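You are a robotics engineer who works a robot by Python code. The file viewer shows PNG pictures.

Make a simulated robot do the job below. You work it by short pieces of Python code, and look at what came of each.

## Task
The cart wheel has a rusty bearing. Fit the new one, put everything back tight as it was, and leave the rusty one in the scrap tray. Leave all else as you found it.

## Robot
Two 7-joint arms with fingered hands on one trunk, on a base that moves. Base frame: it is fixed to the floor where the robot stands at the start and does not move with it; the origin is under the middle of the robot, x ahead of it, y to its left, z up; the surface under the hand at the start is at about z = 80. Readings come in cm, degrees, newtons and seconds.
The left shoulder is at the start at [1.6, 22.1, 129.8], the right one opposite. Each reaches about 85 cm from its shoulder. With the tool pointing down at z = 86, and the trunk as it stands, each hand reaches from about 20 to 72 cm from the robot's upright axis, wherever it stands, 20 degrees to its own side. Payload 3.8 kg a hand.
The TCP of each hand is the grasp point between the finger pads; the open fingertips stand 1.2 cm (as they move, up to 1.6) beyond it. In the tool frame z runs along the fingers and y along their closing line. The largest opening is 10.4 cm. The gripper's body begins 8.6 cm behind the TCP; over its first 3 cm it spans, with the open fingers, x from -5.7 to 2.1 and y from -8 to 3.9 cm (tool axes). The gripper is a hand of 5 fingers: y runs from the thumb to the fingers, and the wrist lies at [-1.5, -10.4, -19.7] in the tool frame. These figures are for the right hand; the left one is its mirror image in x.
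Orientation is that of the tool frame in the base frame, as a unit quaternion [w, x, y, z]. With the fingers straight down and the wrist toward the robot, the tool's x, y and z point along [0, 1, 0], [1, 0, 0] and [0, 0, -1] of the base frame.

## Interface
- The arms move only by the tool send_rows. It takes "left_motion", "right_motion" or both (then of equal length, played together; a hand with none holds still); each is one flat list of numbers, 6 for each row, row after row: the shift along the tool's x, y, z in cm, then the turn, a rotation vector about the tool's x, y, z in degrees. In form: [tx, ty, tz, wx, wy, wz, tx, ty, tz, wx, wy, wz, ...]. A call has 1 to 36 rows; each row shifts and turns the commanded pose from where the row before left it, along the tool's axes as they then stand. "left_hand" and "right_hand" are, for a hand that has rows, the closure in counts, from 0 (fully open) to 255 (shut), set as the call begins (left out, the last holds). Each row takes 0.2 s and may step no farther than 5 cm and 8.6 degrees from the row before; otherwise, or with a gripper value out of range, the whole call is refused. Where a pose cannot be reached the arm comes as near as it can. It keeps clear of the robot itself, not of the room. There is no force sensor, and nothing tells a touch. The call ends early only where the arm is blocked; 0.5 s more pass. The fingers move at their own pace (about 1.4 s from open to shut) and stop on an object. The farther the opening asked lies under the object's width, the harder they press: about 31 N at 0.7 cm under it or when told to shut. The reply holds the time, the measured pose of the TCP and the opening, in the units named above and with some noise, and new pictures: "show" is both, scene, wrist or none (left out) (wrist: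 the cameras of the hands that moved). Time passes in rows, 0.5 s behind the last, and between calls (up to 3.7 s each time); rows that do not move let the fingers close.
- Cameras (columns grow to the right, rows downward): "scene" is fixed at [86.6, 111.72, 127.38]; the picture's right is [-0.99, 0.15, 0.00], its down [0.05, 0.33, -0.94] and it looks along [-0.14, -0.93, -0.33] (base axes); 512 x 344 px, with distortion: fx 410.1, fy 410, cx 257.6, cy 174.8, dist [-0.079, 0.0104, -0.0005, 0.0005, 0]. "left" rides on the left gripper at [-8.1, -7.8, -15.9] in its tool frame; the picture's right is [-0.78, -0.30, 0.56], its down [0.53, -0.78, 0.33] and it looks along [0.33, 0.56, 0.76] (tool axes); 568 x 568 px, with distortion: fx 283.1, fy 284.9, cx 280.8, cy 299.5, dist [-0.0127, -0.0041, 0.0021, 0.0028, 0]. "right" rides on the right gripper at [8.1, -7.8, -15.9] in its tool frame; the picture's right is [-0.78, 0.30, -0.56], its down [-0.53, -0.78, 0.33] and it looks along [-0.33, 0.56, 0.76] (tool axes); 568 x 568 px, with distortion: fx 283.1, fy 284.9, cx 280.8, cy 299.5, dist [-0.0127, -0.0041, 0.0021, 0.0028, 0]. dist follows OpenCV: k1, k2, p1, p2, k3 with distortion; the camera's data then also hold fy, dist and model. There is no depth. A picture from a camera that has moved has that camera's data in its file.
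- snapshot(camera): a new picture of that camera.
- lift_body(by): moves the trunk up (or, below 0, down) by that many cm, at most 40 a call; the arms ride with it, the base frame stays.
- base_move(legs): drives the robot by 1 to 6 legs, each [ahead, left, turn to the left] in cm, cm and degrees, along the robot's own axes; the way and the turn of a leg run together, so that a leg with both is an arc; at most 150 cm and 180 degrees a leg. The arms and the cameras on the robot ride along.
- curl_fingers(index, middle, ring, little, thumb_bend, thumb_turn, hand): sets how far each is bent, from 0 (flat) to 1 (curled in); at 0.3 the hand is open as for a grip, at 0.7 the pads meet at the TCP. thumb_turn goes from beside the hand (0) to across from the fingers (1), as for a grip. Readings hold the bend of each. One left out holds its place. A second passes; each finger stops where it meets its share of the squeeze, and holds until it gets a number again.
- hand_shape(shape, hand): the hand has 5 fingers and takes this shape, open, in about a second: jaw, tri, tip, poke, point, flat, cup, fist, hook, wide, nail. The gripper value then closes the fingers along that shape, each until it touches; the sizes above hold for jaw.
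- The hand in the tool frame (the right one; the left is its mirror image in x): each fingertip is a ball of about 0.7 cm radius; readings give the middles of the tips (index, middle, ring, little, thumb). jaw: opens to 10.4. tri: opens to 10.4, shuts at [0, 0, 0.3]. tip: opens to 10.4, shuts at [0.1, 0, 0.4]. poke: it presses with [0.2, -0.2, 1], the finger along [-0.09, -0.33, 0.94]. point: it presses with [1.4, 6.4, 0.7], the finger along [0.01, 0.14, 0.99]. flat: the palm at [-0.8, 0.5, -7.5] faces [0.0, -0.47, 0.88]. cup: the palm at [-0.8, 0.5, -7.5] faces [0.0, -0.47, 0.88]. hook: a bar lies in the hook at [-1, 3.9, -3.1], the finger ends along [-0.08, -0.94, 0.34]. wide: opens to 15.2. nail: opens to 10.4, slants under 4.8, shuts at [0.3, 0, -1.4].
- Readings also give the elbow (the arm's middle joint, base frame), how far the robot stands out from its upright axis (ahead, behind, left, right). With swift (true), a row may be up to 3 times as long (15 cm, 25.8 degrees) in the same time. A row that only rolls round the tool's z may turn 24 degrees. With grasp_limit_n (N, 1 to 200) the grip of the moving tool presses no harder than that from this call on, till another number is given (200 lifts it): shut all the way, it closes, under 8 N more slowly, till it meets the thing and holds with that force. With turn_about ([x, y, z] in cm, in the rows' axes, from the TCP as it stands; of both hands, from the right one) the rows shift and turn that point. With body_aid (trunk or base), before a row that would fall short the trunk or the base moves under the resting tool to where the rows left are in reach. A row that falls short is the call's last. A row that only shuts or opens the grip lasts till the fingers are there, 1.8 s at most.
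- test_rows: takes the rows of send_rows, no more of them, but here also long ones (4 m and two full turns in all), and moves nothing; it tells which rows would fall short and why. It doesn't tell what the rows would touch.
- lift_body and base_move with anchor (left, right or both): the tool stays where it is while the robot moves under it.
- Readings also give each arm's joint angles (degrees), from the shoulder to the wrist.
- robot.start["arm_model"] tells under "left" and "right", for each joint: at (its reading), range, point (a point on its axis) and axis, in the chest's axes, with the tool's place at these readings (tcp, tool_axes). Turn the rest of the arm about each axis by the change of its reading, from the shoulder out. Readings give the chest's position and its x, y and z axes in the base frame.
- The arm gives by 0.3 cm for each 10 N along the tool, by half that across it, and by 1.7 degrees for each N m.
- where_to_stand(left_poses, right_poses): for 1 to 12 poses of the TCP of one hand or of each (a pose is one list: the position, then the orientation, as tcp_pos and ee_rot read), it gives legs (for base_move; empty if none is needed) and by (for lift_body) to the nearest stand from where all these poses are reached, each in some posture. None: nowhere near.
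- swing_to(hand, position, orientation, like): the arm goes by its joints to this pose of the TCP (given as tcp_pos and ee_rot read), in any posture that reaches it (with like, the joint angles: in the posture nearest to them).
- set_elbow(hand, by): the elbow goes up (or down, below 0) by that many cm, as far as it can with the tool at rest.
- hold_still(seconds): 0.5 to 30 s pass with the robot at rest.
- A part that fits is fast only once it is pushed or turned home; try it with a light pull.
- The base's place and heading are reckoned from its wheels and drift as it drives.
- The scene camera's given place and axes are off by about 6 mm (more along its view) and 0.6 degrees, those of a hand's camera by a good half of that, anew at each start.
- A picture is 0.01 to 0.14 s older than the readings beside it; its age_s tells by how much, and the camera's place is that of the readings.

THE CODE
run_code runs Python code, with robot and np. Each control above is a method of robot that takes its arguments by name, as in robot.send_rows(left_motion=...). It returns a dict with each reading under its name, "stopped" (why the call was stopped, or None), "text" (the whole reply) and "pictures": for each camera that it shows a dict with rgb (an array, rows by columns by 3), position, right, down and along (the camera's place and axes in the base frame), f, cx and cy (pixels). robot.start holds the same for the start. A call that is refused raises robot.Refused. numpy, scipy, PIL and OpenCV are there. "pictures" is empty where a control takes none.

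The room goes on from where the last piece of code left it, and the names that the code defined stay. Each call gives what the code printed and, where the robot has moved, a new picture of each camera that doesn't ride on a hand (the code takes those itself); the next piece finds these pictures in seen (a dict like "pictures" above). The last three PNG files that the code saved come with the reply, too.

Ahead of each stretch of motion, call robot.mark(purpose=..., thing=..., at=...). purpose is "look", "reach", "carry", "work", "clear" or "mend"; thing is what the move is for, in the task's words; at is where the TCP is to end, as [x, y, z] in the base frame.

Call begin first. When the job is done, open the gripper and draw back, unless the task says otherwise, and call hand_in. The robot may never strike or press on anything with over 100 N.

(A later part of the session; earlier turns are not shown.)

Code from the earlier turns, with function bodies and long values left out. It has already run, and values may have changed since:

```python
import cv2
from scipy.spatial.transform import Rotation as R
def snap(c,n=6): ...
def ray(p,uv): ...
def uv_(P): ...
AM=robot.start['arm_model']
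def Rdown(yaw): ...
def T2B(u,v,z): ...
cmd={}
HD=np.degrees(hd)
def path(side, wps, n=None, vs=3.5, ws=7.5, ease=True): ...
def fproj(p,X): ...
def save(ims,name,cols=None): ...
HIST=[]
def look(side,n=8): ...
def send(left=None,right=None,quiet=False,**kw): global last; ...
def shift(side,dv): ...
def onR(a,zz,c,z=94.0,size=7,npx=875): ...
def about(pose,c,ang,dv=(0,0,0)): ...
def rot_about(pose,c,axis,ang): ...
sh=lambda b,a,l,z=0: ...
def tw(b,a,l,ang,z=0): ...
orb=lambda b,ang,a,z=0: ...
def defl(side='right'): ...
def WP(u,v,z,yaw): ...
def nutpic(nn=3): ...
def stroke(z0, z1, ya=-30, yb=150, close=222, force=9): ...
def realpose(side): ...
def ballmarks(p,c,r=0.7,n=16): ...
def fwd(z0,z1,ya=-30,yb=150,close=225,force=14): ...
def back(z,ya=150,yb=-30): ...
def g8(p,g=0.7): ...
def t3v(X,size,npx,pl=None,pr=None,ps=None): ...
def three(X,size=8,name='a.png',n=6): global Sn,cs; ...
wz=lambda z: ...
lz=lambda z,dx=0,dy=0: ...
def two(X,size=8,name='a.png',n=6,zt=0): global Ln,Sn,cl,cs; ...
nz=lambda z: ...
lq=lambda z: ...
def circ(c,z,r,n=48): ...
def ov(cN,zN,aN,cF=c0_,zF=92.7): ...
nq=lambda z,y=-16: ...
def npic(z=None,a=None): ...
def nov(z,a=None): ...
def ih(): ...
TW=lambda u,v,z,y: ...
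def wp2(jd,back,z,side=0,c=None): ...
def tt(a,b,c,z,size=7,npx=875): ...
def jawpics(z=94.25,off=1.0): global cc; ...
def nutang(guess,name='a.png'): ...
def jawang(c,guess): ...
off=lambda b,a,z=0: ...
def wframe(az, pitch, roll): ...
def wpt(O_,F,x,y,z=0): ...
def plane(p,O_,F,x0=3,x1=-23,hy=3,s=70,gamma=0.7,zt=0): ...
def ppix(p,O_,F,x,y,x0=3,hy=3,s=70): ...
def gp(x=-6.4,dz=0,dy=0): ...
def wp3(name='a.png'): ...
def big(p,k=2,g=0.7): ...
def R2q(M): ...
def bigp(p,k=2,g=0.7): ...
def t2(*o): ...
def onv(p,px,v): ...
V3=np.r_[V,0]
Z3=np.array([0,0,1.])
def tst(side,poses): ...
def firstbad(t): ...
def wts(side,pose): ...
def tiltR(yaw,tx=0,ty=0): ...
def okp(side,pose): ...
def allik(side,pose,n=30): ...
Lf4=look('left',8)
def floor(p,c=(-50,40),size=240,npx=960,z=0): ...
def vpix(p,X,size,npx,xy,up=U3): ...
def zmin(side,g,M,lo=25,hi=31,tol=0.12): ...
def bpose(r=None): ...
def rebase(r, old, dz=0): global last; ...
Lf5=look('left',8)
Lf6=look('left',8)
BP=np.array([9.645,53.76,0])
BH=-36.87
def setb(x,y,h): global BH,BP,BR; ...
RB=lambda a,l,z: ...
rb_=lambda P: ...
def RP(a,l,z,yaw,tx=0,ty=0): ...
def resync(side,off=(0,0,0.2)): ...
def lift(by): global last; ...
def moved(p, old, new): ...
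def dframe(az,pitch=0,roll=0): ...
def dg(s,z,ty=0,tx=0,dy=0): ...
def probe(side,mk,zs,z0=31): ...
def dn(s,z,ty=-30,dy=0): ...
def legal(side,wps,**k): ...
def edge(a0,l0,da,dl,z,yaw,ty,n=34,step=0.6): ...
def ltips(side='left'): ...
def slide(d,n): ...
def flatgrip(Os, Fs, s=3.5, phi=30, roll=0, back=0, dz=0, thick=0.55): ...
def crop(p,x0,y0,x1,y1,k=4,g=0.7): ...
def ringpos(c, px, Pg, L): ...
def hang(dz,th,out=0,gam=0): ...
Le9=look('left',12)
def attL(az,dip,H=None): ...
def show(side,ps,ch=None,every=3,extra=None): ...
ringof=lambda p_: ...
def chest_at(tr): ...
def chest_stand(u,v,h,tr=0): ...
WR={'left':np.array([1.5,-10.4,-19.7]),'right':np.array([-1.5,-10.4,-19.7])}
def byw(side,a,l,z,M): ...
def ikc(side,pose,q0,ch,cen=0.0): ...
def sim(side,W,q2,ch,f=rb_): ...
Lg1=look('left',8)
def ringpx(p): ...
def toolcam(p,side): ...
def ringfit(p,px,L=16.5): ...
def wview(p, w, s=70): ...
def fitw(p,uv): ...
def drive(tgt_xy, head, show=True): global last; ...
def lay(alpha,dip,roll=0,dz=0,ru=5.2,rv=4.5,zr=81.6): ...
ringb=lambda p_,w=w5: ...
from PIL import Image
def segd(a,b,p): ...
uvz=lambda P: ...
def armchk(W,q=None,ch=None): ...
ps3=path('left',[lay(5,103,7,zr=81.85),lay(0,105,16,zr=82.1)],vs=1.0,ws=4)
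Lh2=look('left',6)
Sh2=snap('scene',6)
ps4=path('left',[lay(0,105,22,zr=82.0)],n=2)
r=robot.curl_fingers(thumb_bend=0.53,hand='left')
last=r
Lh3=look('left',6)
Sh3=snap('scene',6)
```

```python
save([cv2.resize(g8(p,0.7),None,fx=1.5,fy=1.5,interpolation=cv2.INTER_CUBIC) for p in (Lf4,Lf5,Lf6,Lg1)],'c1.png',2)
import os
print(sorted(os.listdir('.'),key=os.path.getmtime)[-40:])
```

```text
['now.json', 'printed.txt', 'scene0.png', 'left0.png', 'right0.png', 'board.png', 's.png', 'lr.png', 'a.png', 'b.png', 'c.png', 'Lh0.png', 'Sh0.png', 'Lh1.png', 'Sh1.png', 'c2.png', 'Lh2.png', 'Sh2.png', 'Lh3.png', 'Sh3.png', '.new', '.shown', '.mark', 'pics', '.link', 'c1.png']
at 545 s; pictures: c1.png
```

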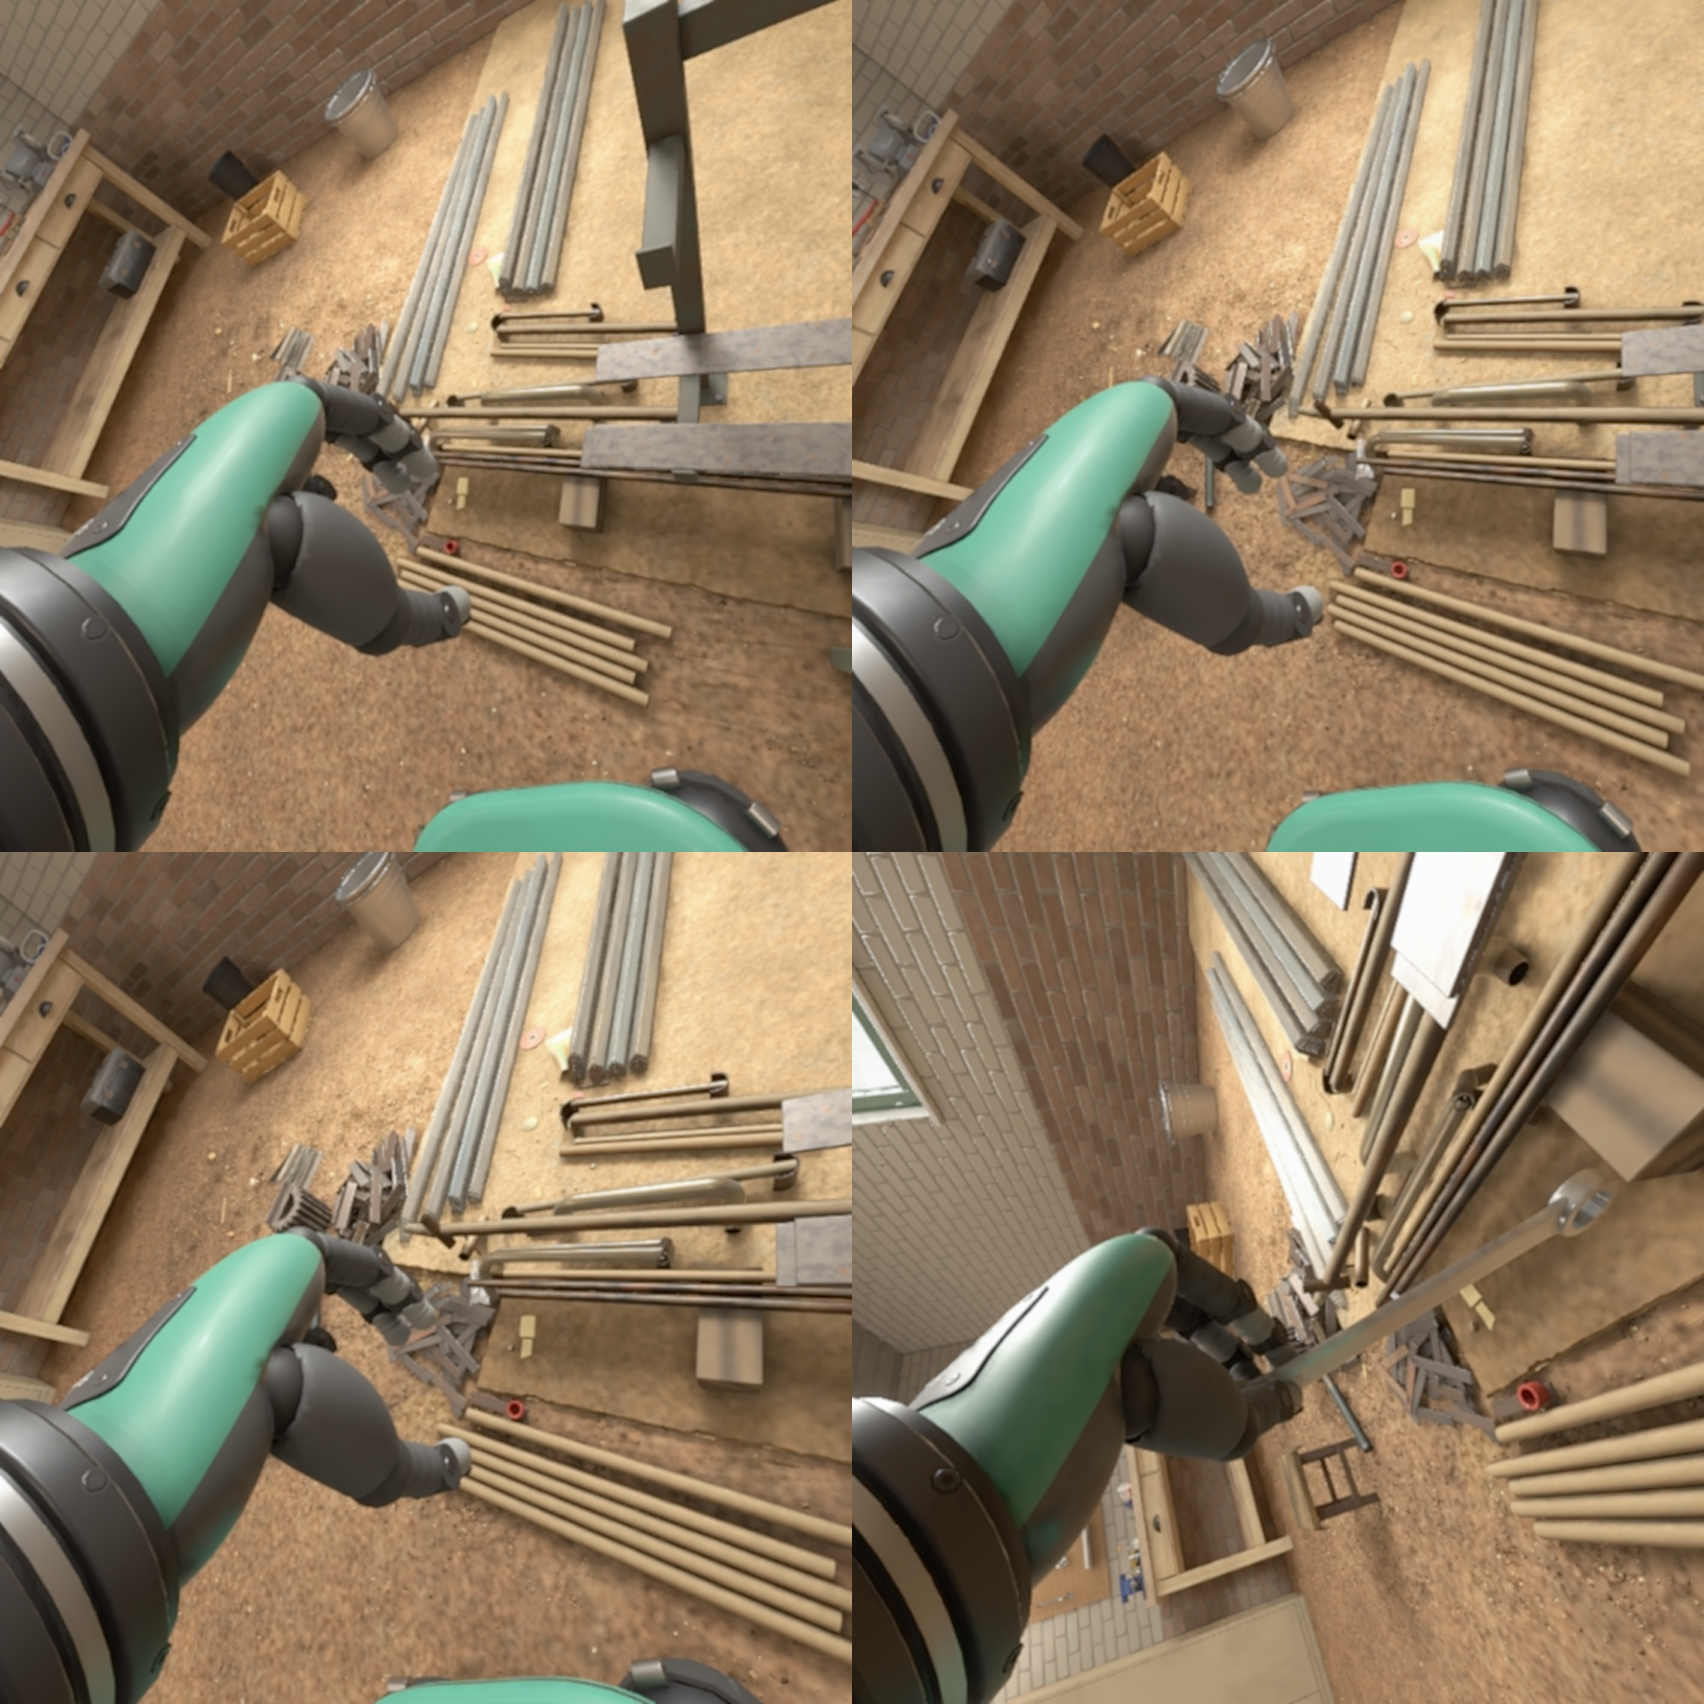

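```python
save([floor(Lf6,(-70,60),140,980,z=1.1)],'c1.png')
CAP=T2B(-71.4,79.1,2.5)
ims=[]
for p in (Lf6,Lg1,Le9):
    x,y=np.ravel(fproj(p,CAP[None]));x,y=int(round(x)),int(round(y));print(x,y,uv_(p['position']).round(1))
    ims.append(crop(p,x-25,y-25,x+25,y+25,12))
save(ims,'c2.png')
for tr in (36.3,):
    for st in [(-73,31,30)]:
        c,A=chest_stand(*st,tr);print(uv_(c),uv_(c+A@np.array(AM['left']['point'][0])),uv_(c+A@np.array(AM['left']['point'][1])))
print(AM['left'])
```

```text
342 370 [[-38.4  73.2  79.1]]
450 360 [[-23.5  72.3  43.7]]
247 200 [[-19.5  52.8  42.2]]
[[-62.91080405  36.825       89.35      ]] [[-67.52668619  51.71146738  87.35801083]] [[-70.97668619  57.68704267  87.35801083]]
{'at': [-3.24, 39.41, 29.1, 118.29, 47.57, -88.19, -1.73], 'range': [[-66.0, 170.0], [-23.0, 147.0], [-147.0, 147.0], [2.0, 144.0], [-164.0, 164.0], [-115.0, 115.0], [-172.0, 172.0]], 'point': [[3.98, 15.2, 0.03], [3.98, 22.1, 0.03], [3.6, 27.66, -6.73], [5.34, 41.75, -21.73], [14.91, 44.25, -17.15], [32.85, 44.92, -3.91], [36.25, 44.92, -8.23]], 'axis': [[0.0, -1.0, -0.0001], [0.9984, 0.0, -0.0564], [0.0436, -0.6349, 0.7714], [0.4543, -0.6751, -0.5813], [-0.8042, -0.03, -0.5936], [0.0236, -0.9995, 0.0186], [-0.619, 0.0, 0.7854]], 'slides': [False, False, False, False, False, False, False], 'tcp': [43.72, 43.42, -23.4], 'tool_axes': [[0.0001, 1.0, 0.0001], [0.9998, -0.0001, 0.0217], [0.0217, 0.0001, -0.9998]]}
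at 545 s; pictures: c1.png, c2.png
```

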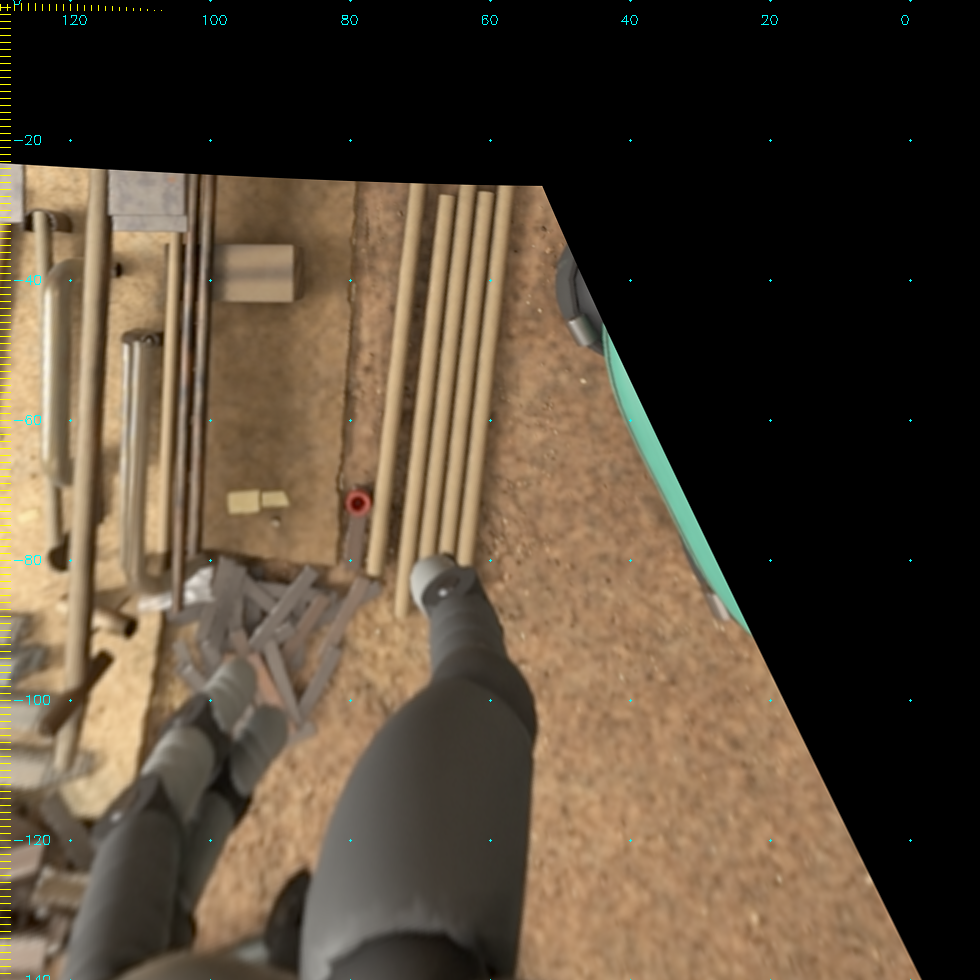

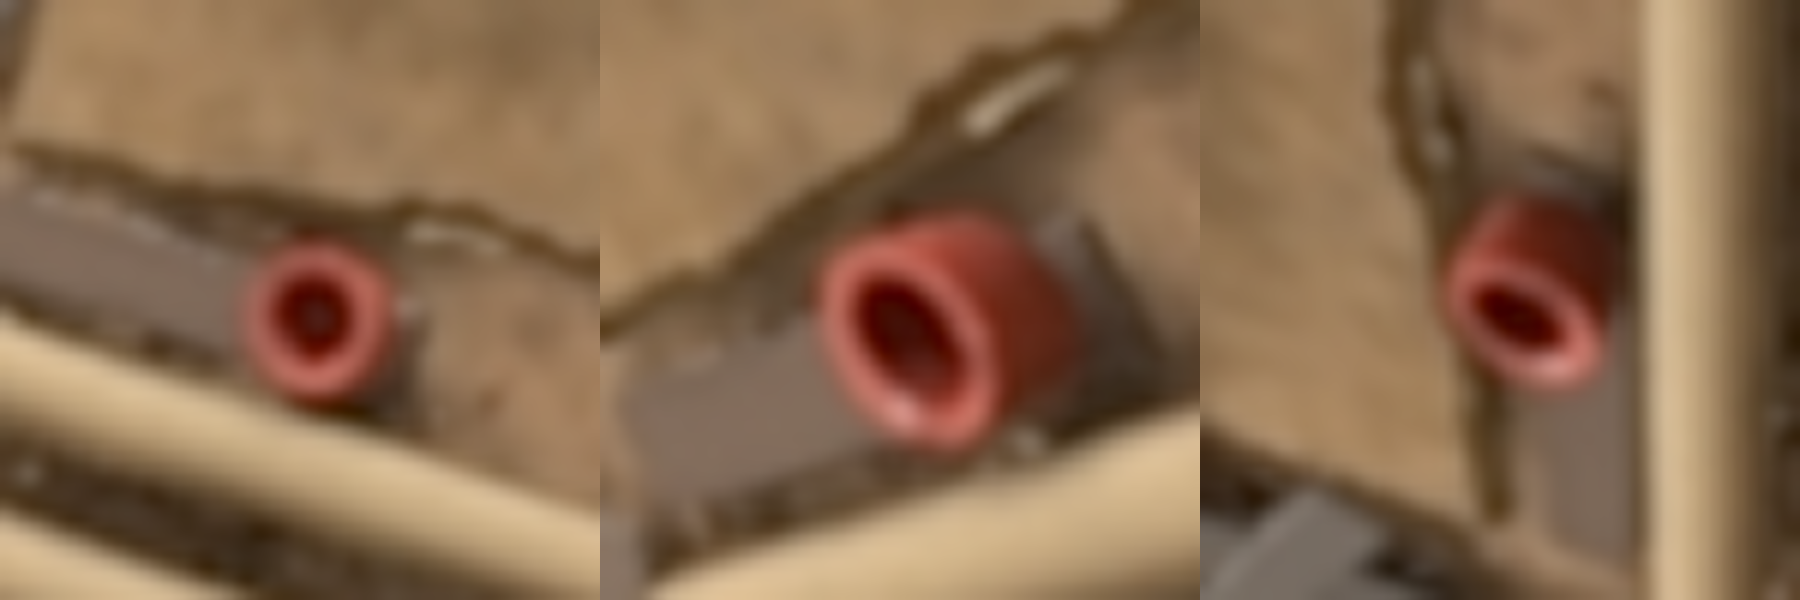

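```python
print(len(HIST))
rows_=[]
for i,(s,p) in enumerate(HIST):
    rd=p.get('read');
    if rd is None: continue
    x,y,h=rd['robot x, y, heading'];Rr=R.from_euler('z',h,degrees=True).as_matrix();c=(p['position']-[x,y,0])@Rr
    if c[2]<85: print(i,s,round(rd['time_s']),uv_(np.array([x,y,0]))[0,:2].round(0),round(h-HD),c.round(0),(np.array(p['along'])@Rr).round(2))
```

```text
195
164 right 476 [-51.  25.] -2 [  6. -19.  82.] [ 0.58  0.24 -0.78]
165 left 476 [-51.  25.] -2 [10. 49. 79.] [-0.6   0.24 -0.76]
166 left 480 [-51.  25.] -2 [ 9. 24. 74.] [ 0.48  0.32 -0.82]
167 left 483 [-51.  25.] -2 [ 9. 24. 61.] [ 0.48  0.32 -0.82]
168 left 485 [-51.  25.] -2 [ 7. 16. 50.] [ 0.5   0.25 -0.83]
169 left 486 [-51.  25.] -2 [ 9. 13. 44.] [ 0.5   0.24 -0.83]
170 left 487 [-51.  25.] -2 [ 8. 13. 44.] [ 0.5   0.24 -0.83]
171 left 488 [-51.  25.] -2 [ 8. 13. 44.] [ 0.5   0.24 -0.83]
172 left 490 [-51.  25.] -2 [ 7. 15. 44.] [ 0.5   0.24 -0.83]
173 left 492 [-51.  25.] -2 [ 5. 20. 43.] [ 0.5   0.24 -0.83]
174 left 493 [-51.  25.] -2 [ 5. 22. 44.] [ 0.5   0.24 -0.83]
175 left 495 [-51.  25.] -2 [ 5. 22. 44.] [ 0.5   0.24 -0.83]
176 left 498 [-51.  25.] -2 [29. 36. 48.] [-0.61 -0.13 -0.78]
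177 left 500 [-51.  25.] -2 [29. 36. 44.] [-0.61 -0.13 -0.78]
178 left 502 [-51.  25.] -2 [31. 34. 34.] [-0.81 -0.18 -0.56]
179 left 504 [-51.  25.] -2 [28. 32. 34.] [-0.81 -0.18 -0.56]
180 left 506 [-51.  25.] -2 [28. 32. 34.] [-0.81 -0.18 -0.56]
181 left 507 [-51.  25.] -2 [28. 32. 34.] [-0.81 -0.18 -0.56]
182 left 508 [-51.  25.] -2 [28. 32. 35.] [-0.81 -0.18 -0.56]
183 left 510 [-51.  25.] -2 [28. 32. 35.] [-0.81 -0.18 -0.56]
184 left 512 [-51.  25.] -2 [30. 29. 42.] [-0.93  0.13 -0.34]
185 left 515 [-51.  25.] -2 [25. 49. 44.] [-0.86  0.45 -0.25]
186 left 520 [-51.  25.] -2 [20. 33. 45.] [ 0.82  0.44 -0.36]
187 left 525 [-51.  25.] -2 [19. 33. 81.] [ 0.82  0.44 -0.36]
at 545 s; pictures: none, as the robot has not moved
```

```python
save([g8(HIST[i][1],0.7) for i in (160,161,162,163,164,166,176,178,184)],'c1.png',3)
for i in (160,161,162,163):
    s,p=HIST[i];rd=p['read'];x,y,h=rd['robot x, y, heading'];Rr=R.from_euler('z',h,degrees=True).as_matrix();c=(p['position']-[x,y,0])@Rr;print(i,s,uv_(np.array([x,y,0]))[0,:2].round(0),round(h-HD),c.round(0),(np.array(p['along'])@Rr).round(2))
for nm in ['Lf4','Lf5','Lf6','Le9','Lg1']:
    p=globals()[nm];print(nm,[i for i,(s,q) in enumerate(HIST) if q is p])
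```

```text
160 left [-25.  24.] -2 [ 14.  33. 106.] [ 0.37  0.54 -0.76]
161 left [-25.  24.] -2 [10. 49. 98.] [-0.6   0.24 -0.76]
162 right [-51.  25.] -2 [  7. -19. 101.] [ 0.6   0.24 -0.76]
163 left [-51.  25.] -2 [11. 49. 98.] [-0.6   0.24 -0.76]
Lf4 [161]
Lf5 [163]
Lf6 [165]
Le9 [184]
Lg1 [185]
at 545 s; pictures: c1.png
```

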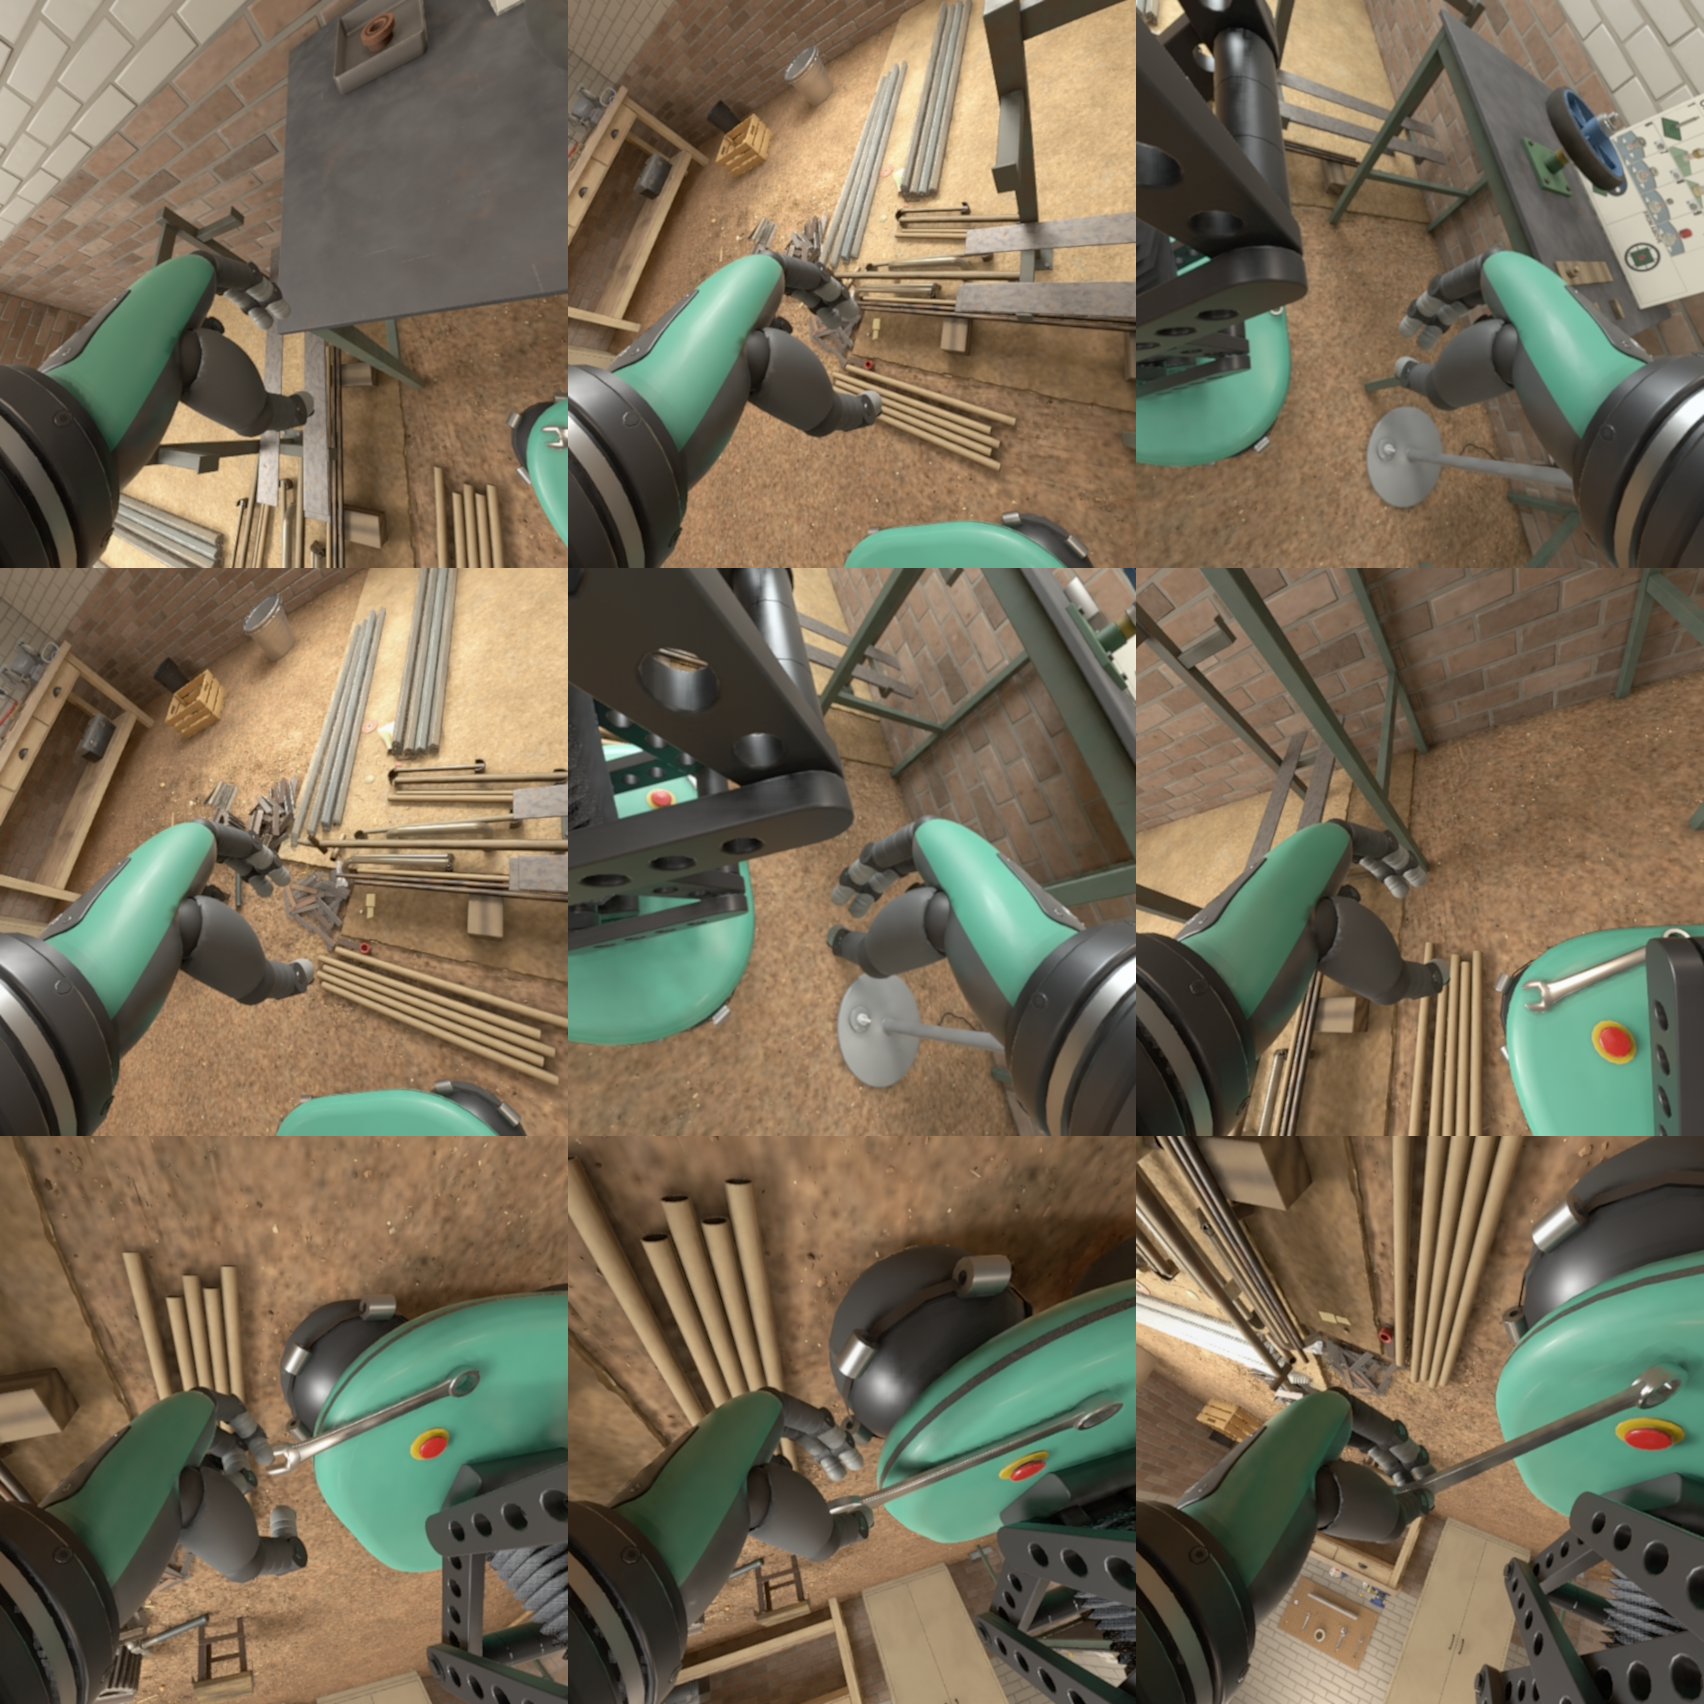

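```python
def rob(p,P):
    x,y,h=p['read']['robot x, y, heading'];Rr=R.from_euler('z',h,degrees=True).as_matrix();return (P-[x,y,0])@Rr
def sph(p,pts):
    D=np.array([ray(p,q) for q in pts]);D/=np.linalg.norm(D,axis=1)[:,None]
    a=np.linalg.lstsq(D,np.ones(len(D)),rcond=None)[0];ca=1/np.linalg.norm(a);return a*ca,np.sqrt(1-ca*ca)
p=HIST[178][1]
pts=[(830-568,1322-1136),(845-568,1285-1136),(880-568,1258-1136),(925-568,1246-1136),(960-568,1247-1136),(836-568,1380-1136),(860-568,1420-1136)]
d,s=sph(p,pts)
# sphere resting on the floor
t=p['position'][2]/(s-d[2]);c=p['position']+t*d;print(rob(p,c).round(1),t*s,np.hypot(*rob(p,c)[:2]))
p=HIST[176][1]
pts=[(281,1355-1136),(290,1330-1136),(315,1308-1136),(345,1301-1136),(284,1395-1136),(300,1422-1136)]
d,s=sph(p,pts);t=p['position'][2]/(s-d[2]);c=p['position']+t*d;print(rob(p,c).round(1),t*s,np.hypot(*rob(p,c)[:2]))
save([floor(HIST[i][1],(-60,62),70,700,z=1.1) for i in (165,184,185)],'c1.png')
```

```text
[10.4 18.5 10.3] 10.2654166725079 21.236158993615877
[10.4 18.9 10. ] 10.007870833530438 21.530543307861418
at 545 s; pictures: none, as the robot has not moved
```

View /workdir/runs/start0/c1.png

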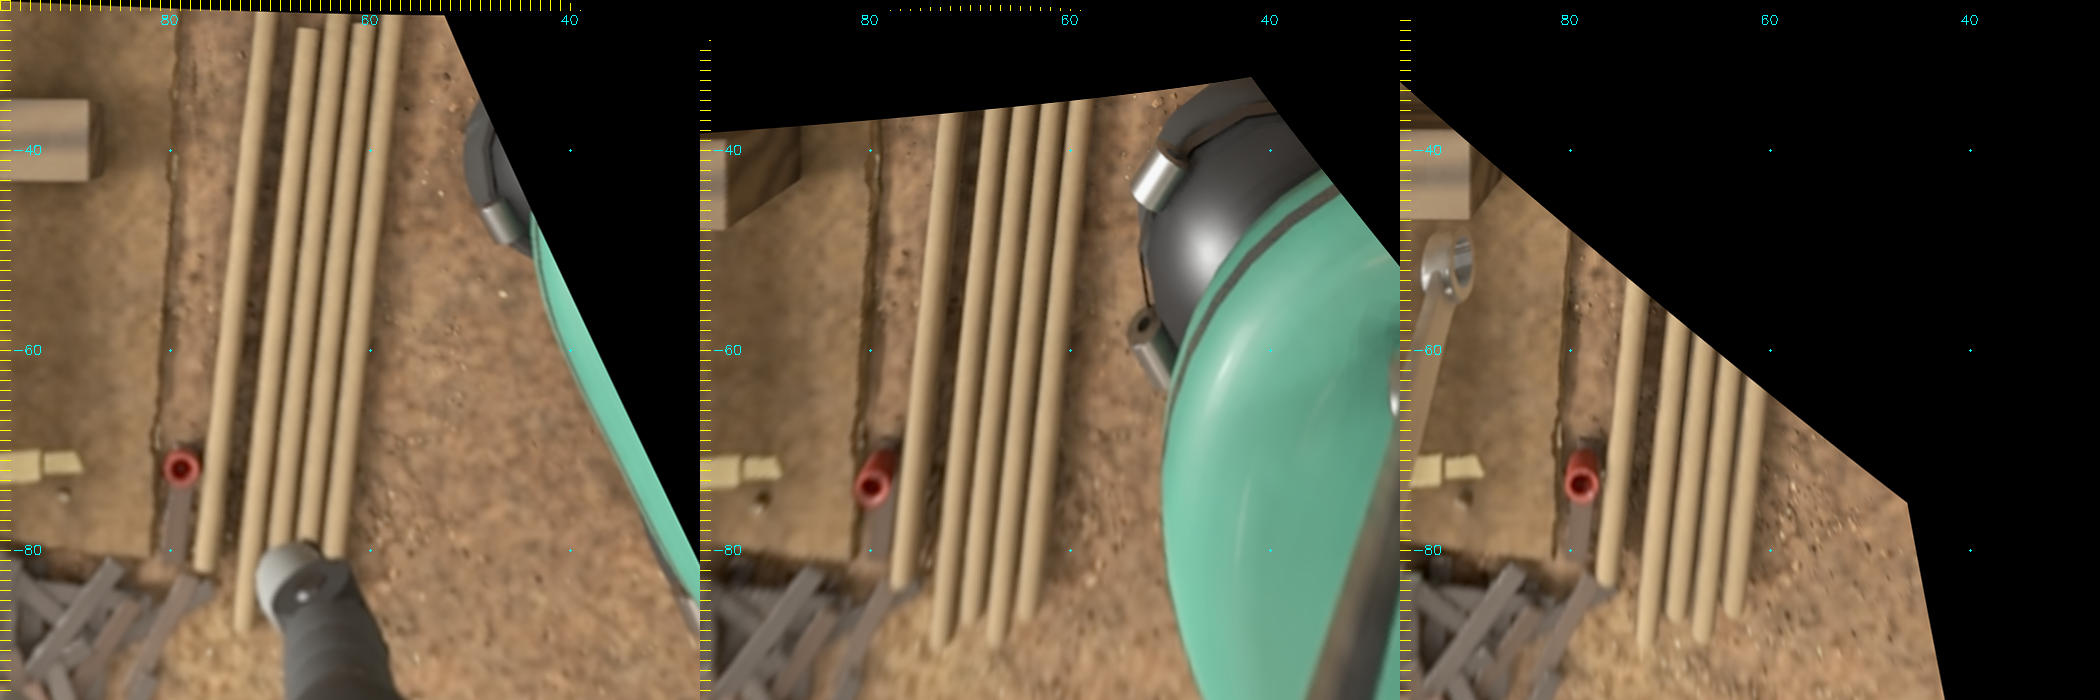

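```python
p0,M0=cmd['left']
Mt=Rdown(HD-55)
wp=[(p0+2.5*Z3+0.3*V3,lay(0,104,18)[1]),(T2B(19,6,91),lay(0,97,5)[1]),(T2B(15,9,98),Mt)]
ps=path('left',wp,vs=3.5,ws=7);print(len(ps),tst('left',ps));armchk([cmd['left']]+wp)
```

```text
10 every row is in reach
[ 60.  29. -77.  66. 122. -45. -61.] 0.0 tcp [21.8  4.9 84.8] elbow [  9.  46. 109.] wrist [28. 21. 99.] forearm-nut 11.0
[ 78.  36. -91.  88. 101. -42. -26.] 0.0 tcp [19.  6. 91.] elbow [ 11.  48. 116.] wrist [ 23.  18. 109.] forearm-nut 19.0
[ 88.  42. -94. 119.  55. -59.  51.] 0.0 tcp [15.  9. 98.] elbow [ 11.  51. 121.] wrist [ 10.  18. 118.] forearm-nut 25.5
at 545 s; pictures: scene
```

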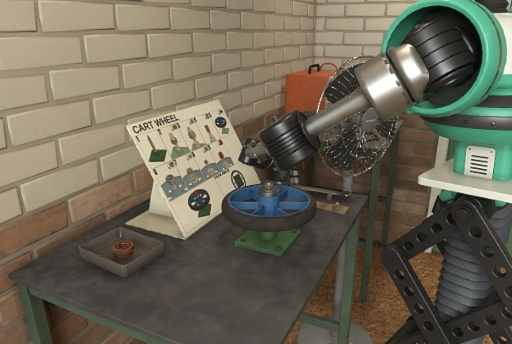

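```python
wp=[(p0+2.5*Z3+0.3*V3,lay(0,104,18)[1]),(T2B(19.5,7,90.5),lay(0,97,5)[1]),(T2B(15,13,96),Rdown(HD-58))]
ps=path('left',wp,vs=3.5,ws=7);print(len(ps),tst('left',ps))
robot.mark(purpose='clear',thing='wrench',at=[float(x) for x in ps[-1][0]])
send(left=ps)
robot.mark(purpose='reach',thing='red cap',at=[float(x) for x in T2B(-71.4,75,6)])
r=robot.curl_fingers(index=0.02,middle=0.14,ring=0.02,hand='left');last=r
print(r['left_bend'],r['left_fingertips'],r['left_shape'])
for t in np.array(r['left_fingertips']): print(t,np.linalg.norm(t-WR['left']).round(2))
Lh4=look('left',6);Sh4=snap('scene',6)
Image.fromarray(g8(Lh4,0.8)).resize((1136,1136),Image.LANCZOS).save('Lh4.png')
save([crop(Sh4,200,80,400,240,6)],'Sh4.png')
```

```text
10 every row is in reach
left t 547.5 cmd [57.42  6.89 96.  ] yaw -58.0 w 2.18 q [92.0, 50.4, -101.8, 123.9, 54.2, -51.8, 48.6] stop None
   read [-0.04 -0.02  0.36] [-0.46 -0.11  0.24] fk [-0.04  0.18  0.25] [-0.43 -0.13  0.17] cam [-0.07  0.05  0.19] [-0.45 -0.18  0.05] chest [27.94, 39.93, 123.45]
   tips [[-0.47, 0.71, 0.34], [0.91, 0.71, 0.35], [2.54, -0.4, -6.6], [3.69, -0.59, -7.04], [0.33, -2.88, 0.35]]
[0.33, 0.3, 0.85, 1.0, 0.52, 1.0] [[-0.71, 5.68, 0.26], [1.12, 5.71, 0.8], [2.73, -0.07, -3.96], [3.69, -0.59, -7.04], [0.33, -2.88, 0.35]] fingers
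[-0.71  5.68  0.26] 25.73
[1.12 5.71 0.8 ] 26.08
[ 2.73 -0.07 -3.96] 18.87
[ 3.69 -0.59 -7.04] 16.17
[ 0.33 -2.88  0.35] 21.45
at 549 s; pictures: scene, Lh4.png, Sh4.png
```

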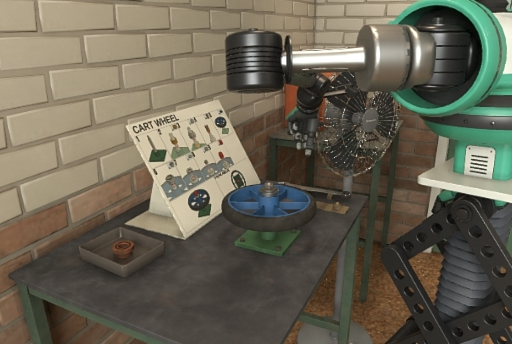

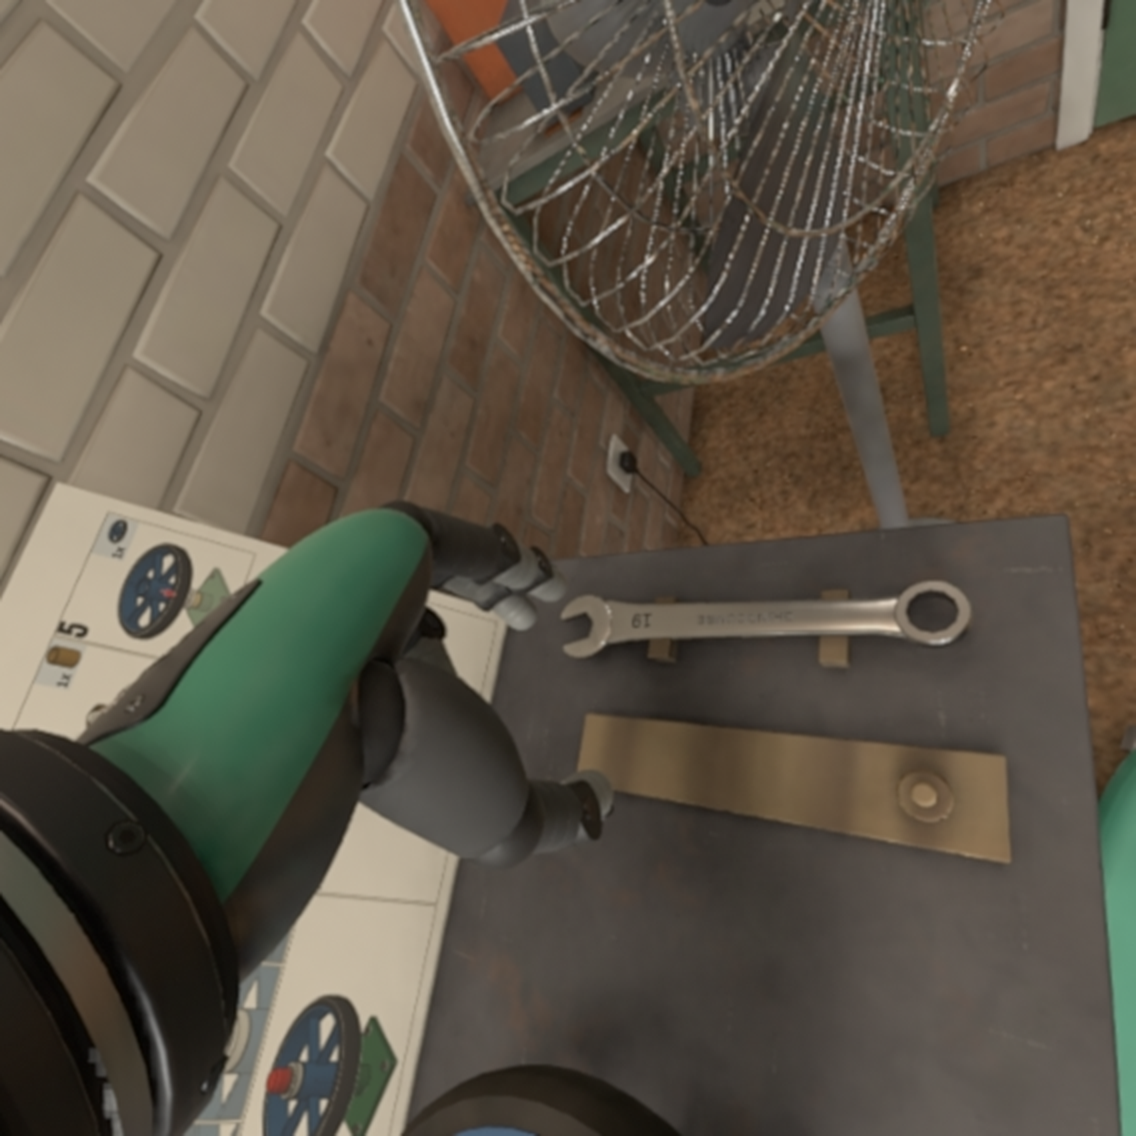

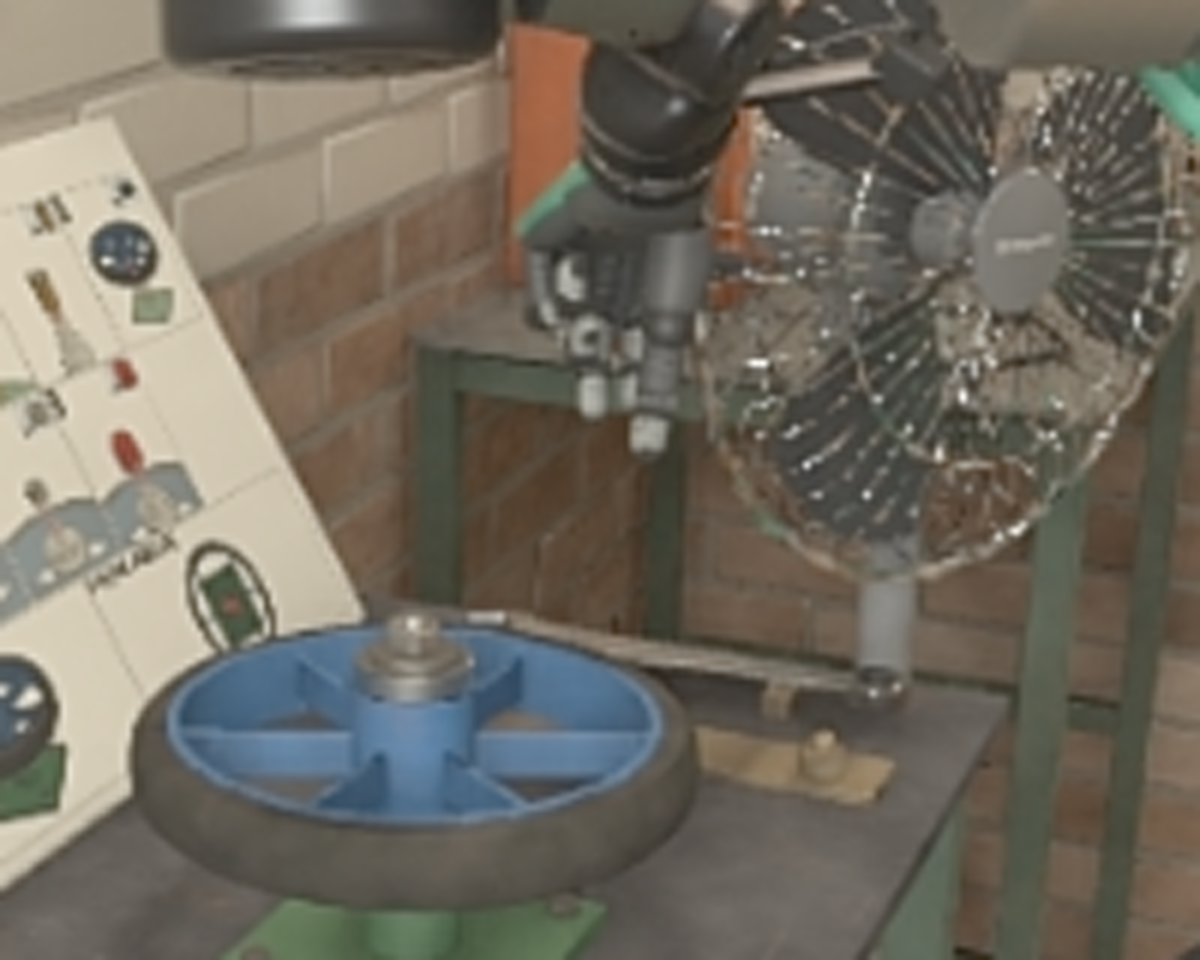

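```python
ims=[floor(HIST[i][1],(-70,25),160,640) for i in (161,163,162,176,184,185)]
def drawb(im,u,v,h,c=(-70,25),size=160,npx=640):
    k=npx/size;f=lambda u_,v_:(int(npx/2-(v_-c[1])*k),int(npx/2-(u_-c[0])*k))
    cv2.circle(im,f(u,v),int(31.5*k),(255,0,255),1);cv2.line(im,f(u,v),f(u-37.4*np.cos(np.radians(h)),v-37.4*np.sin(np.radians(h))),(255,0,255),1)
for im in ims:
    drawb(im,-76.2,31.3,28.7);drawb(im,-70,24.5,25)
save(ims,'c3.png',3)
```

```text
at 549 s; pictures: c3.png
```

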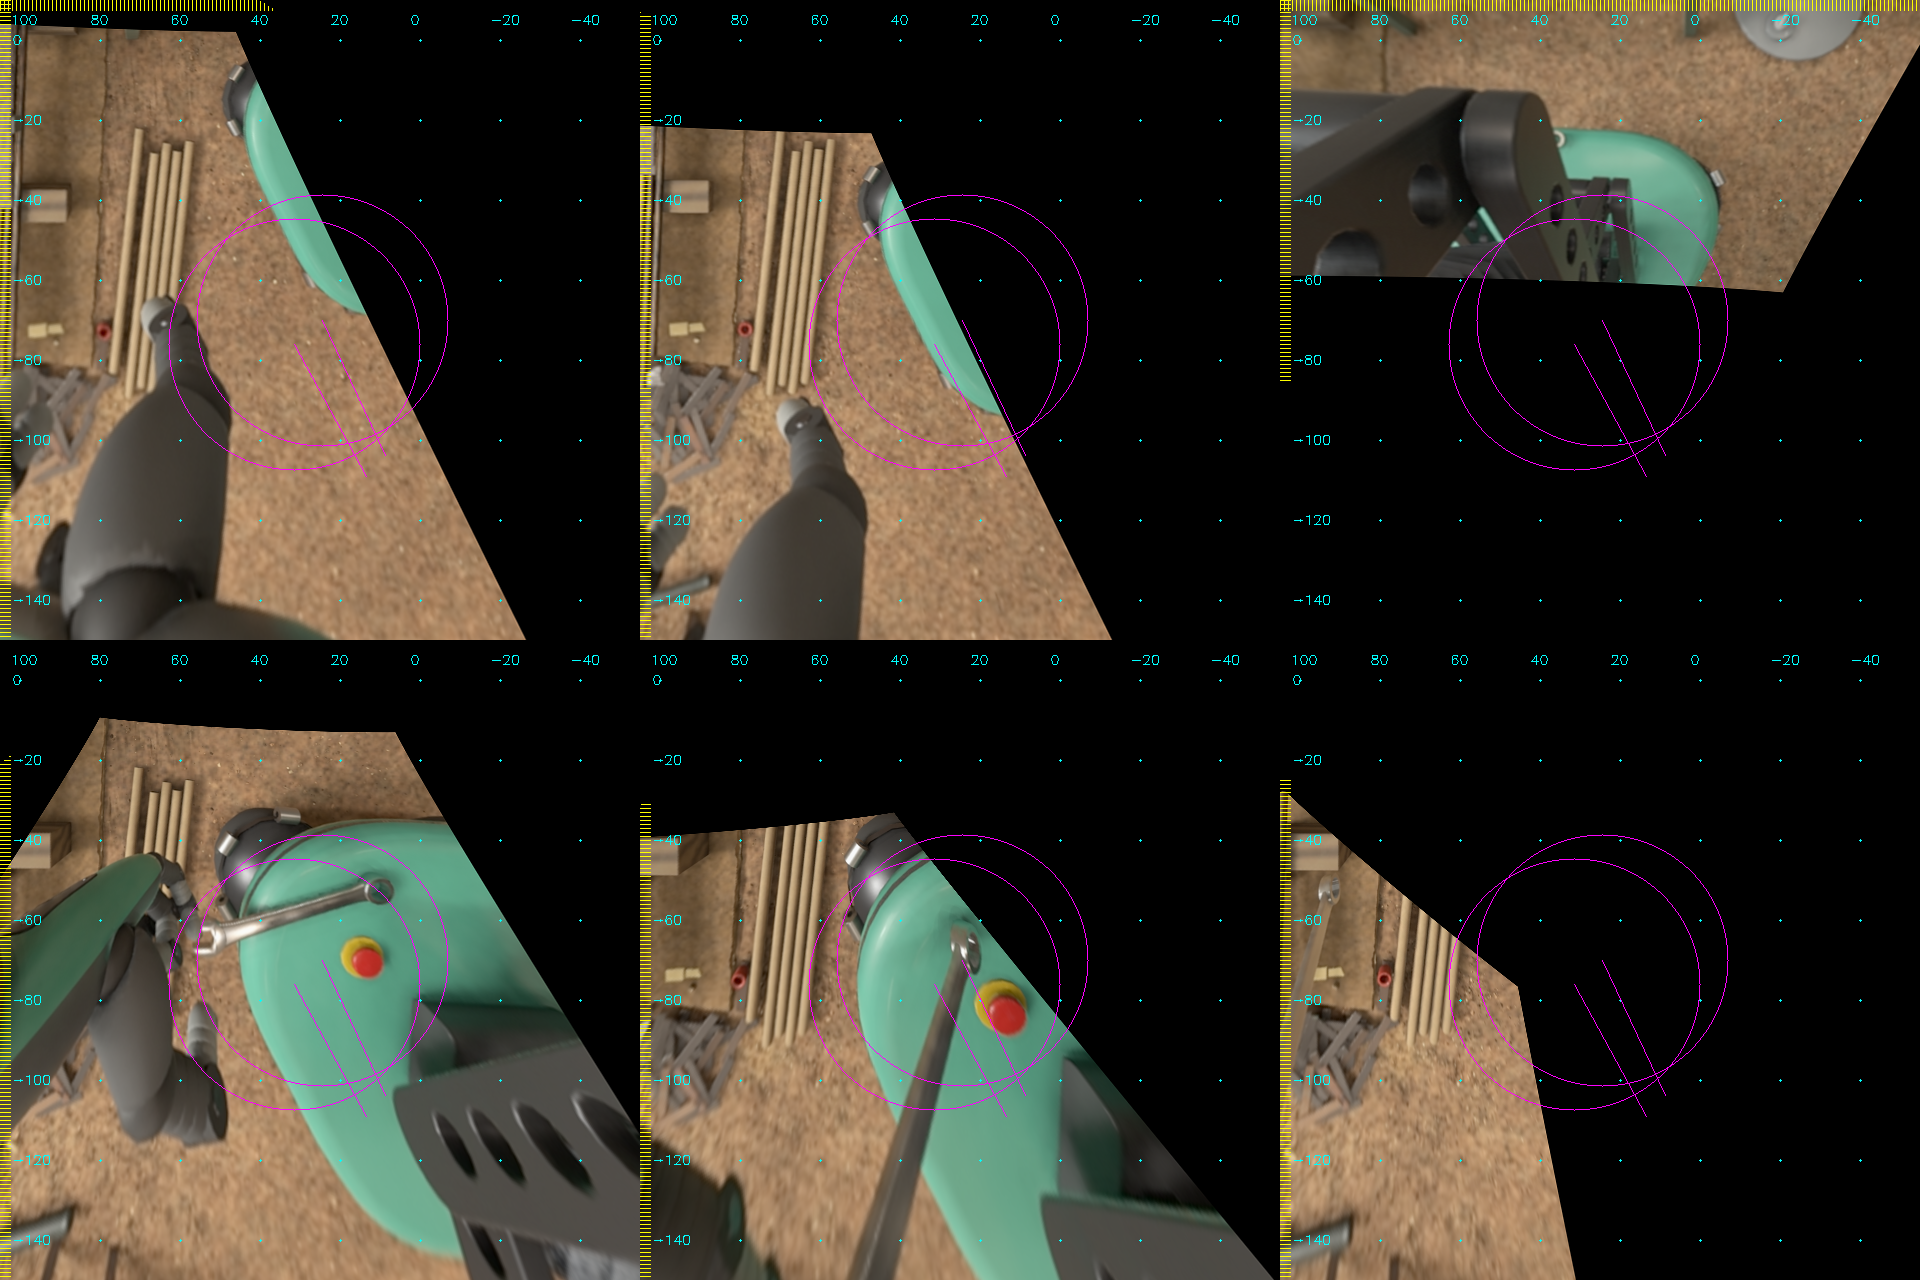

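```python
def drive2(stands,go=True):
    global last
    P=BP.copy();H=BH;legs=[]
    for u,v,h in stands:
        Q=T2B(u,v,0);d=((Q-P)@R.from_euler('z',H,degrees=True).as_matrix())[:2];turn=(h+HD-H+180)%360-180;a=np.radians(turn)
        k=1 if abs(a)<1e-6 else (a/2)/np.sin(a/2);c,s=np.cos(-a/2),np.sin(-a/2)
        legs.append([float(k*(c*d[0]-s*d[1])),float(k*(s*d[0]+c*d[1])),float(turn)]);P=Q;H=h+HD
    print(np.round(legs,1))
    if not go: return
    r=robot.base_move(legs=legs);last=r
    print([l for l in r['text'].split('\n') if not l.startswith(('left_','right_'))],r['stopped'])
    ay=np.array(r['chest axes'])[1];x,y,h=r['robot x, y, heading'];setb(x,y,np.degrees(np.arctan2(-ay[0],ay[1])))
    for s_ in cmd: resync(s_)
    print('stand',uv_(BP).round(1),round(BH-HD,1))
robot.mark(purpose='mend',thing='red cap',at=[float(x) for x in T2B(-71.4,75,6)])
drive2([(-71,24.5,26),(-76.2,31.3,28.7)])
print(last['left_bend'],last['left_fingertips'])
for t in np.array(last['left_fingertips']): print(t,np.linalg.norm(t-WR['left']).round(2))
Lh5=look('left',6);Rh5=look('right',6)
save([g8(Lh5,0.8),g8(Rh5,0.8)],'c4.png')
print(rb_(cmd['left'][0]),last['left_joint angles'],rb_(cmd['right'][0]))
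```

```text
[[-45.6   3.6  46.3]
 [ -1.5   8.4   2.7]]
['time_s: 552.9', 'trunk travel left (down, up): [-30.6, 15.0]', 'robot x, y, heading: [-8.31, 73.63, -5.5]', 'stands out: [53.0, 36.0, 49.0, 57.5]', 'chest position: [-9.5, 73.51, 123.52]', 'chest axes: [[0.9936, -0.0947, -0.0611], [0.095, 0.9955, 0.0009], [0.0607, -0.0067, 0.9981]]'] None
stand [[-76.9  31.1   0. ]] 28.8
[0.0, 0.14, 0.06, 1.0, 0.39, 1.0] [[-1.14, 9.42, -2.1], [1.07, 8.58, -0.38], [3.2, 9.15, -1.82], [3.69, -0.59, -7.04], [0.29, -3.01, 0.34]]
[-1.14  9.42 -2.1 ] 26.64
[ 1.07  8.58 -0.38] 27.09
[ 3.2   9.15 -1.82] 26.55
[ 3.69 -0.59 -7.04] 16.17
[ 0.29 -3.01  0.34] 21.39
[42.5534748   4.66493979 96.09297369] [92.1, 50.2, -101.7, 123.6, 54.8, -51.8, 48.2] [ 17.04021879 -37.18355646  68.06106387]
at 553 s; pictures: scene, c4.png
```

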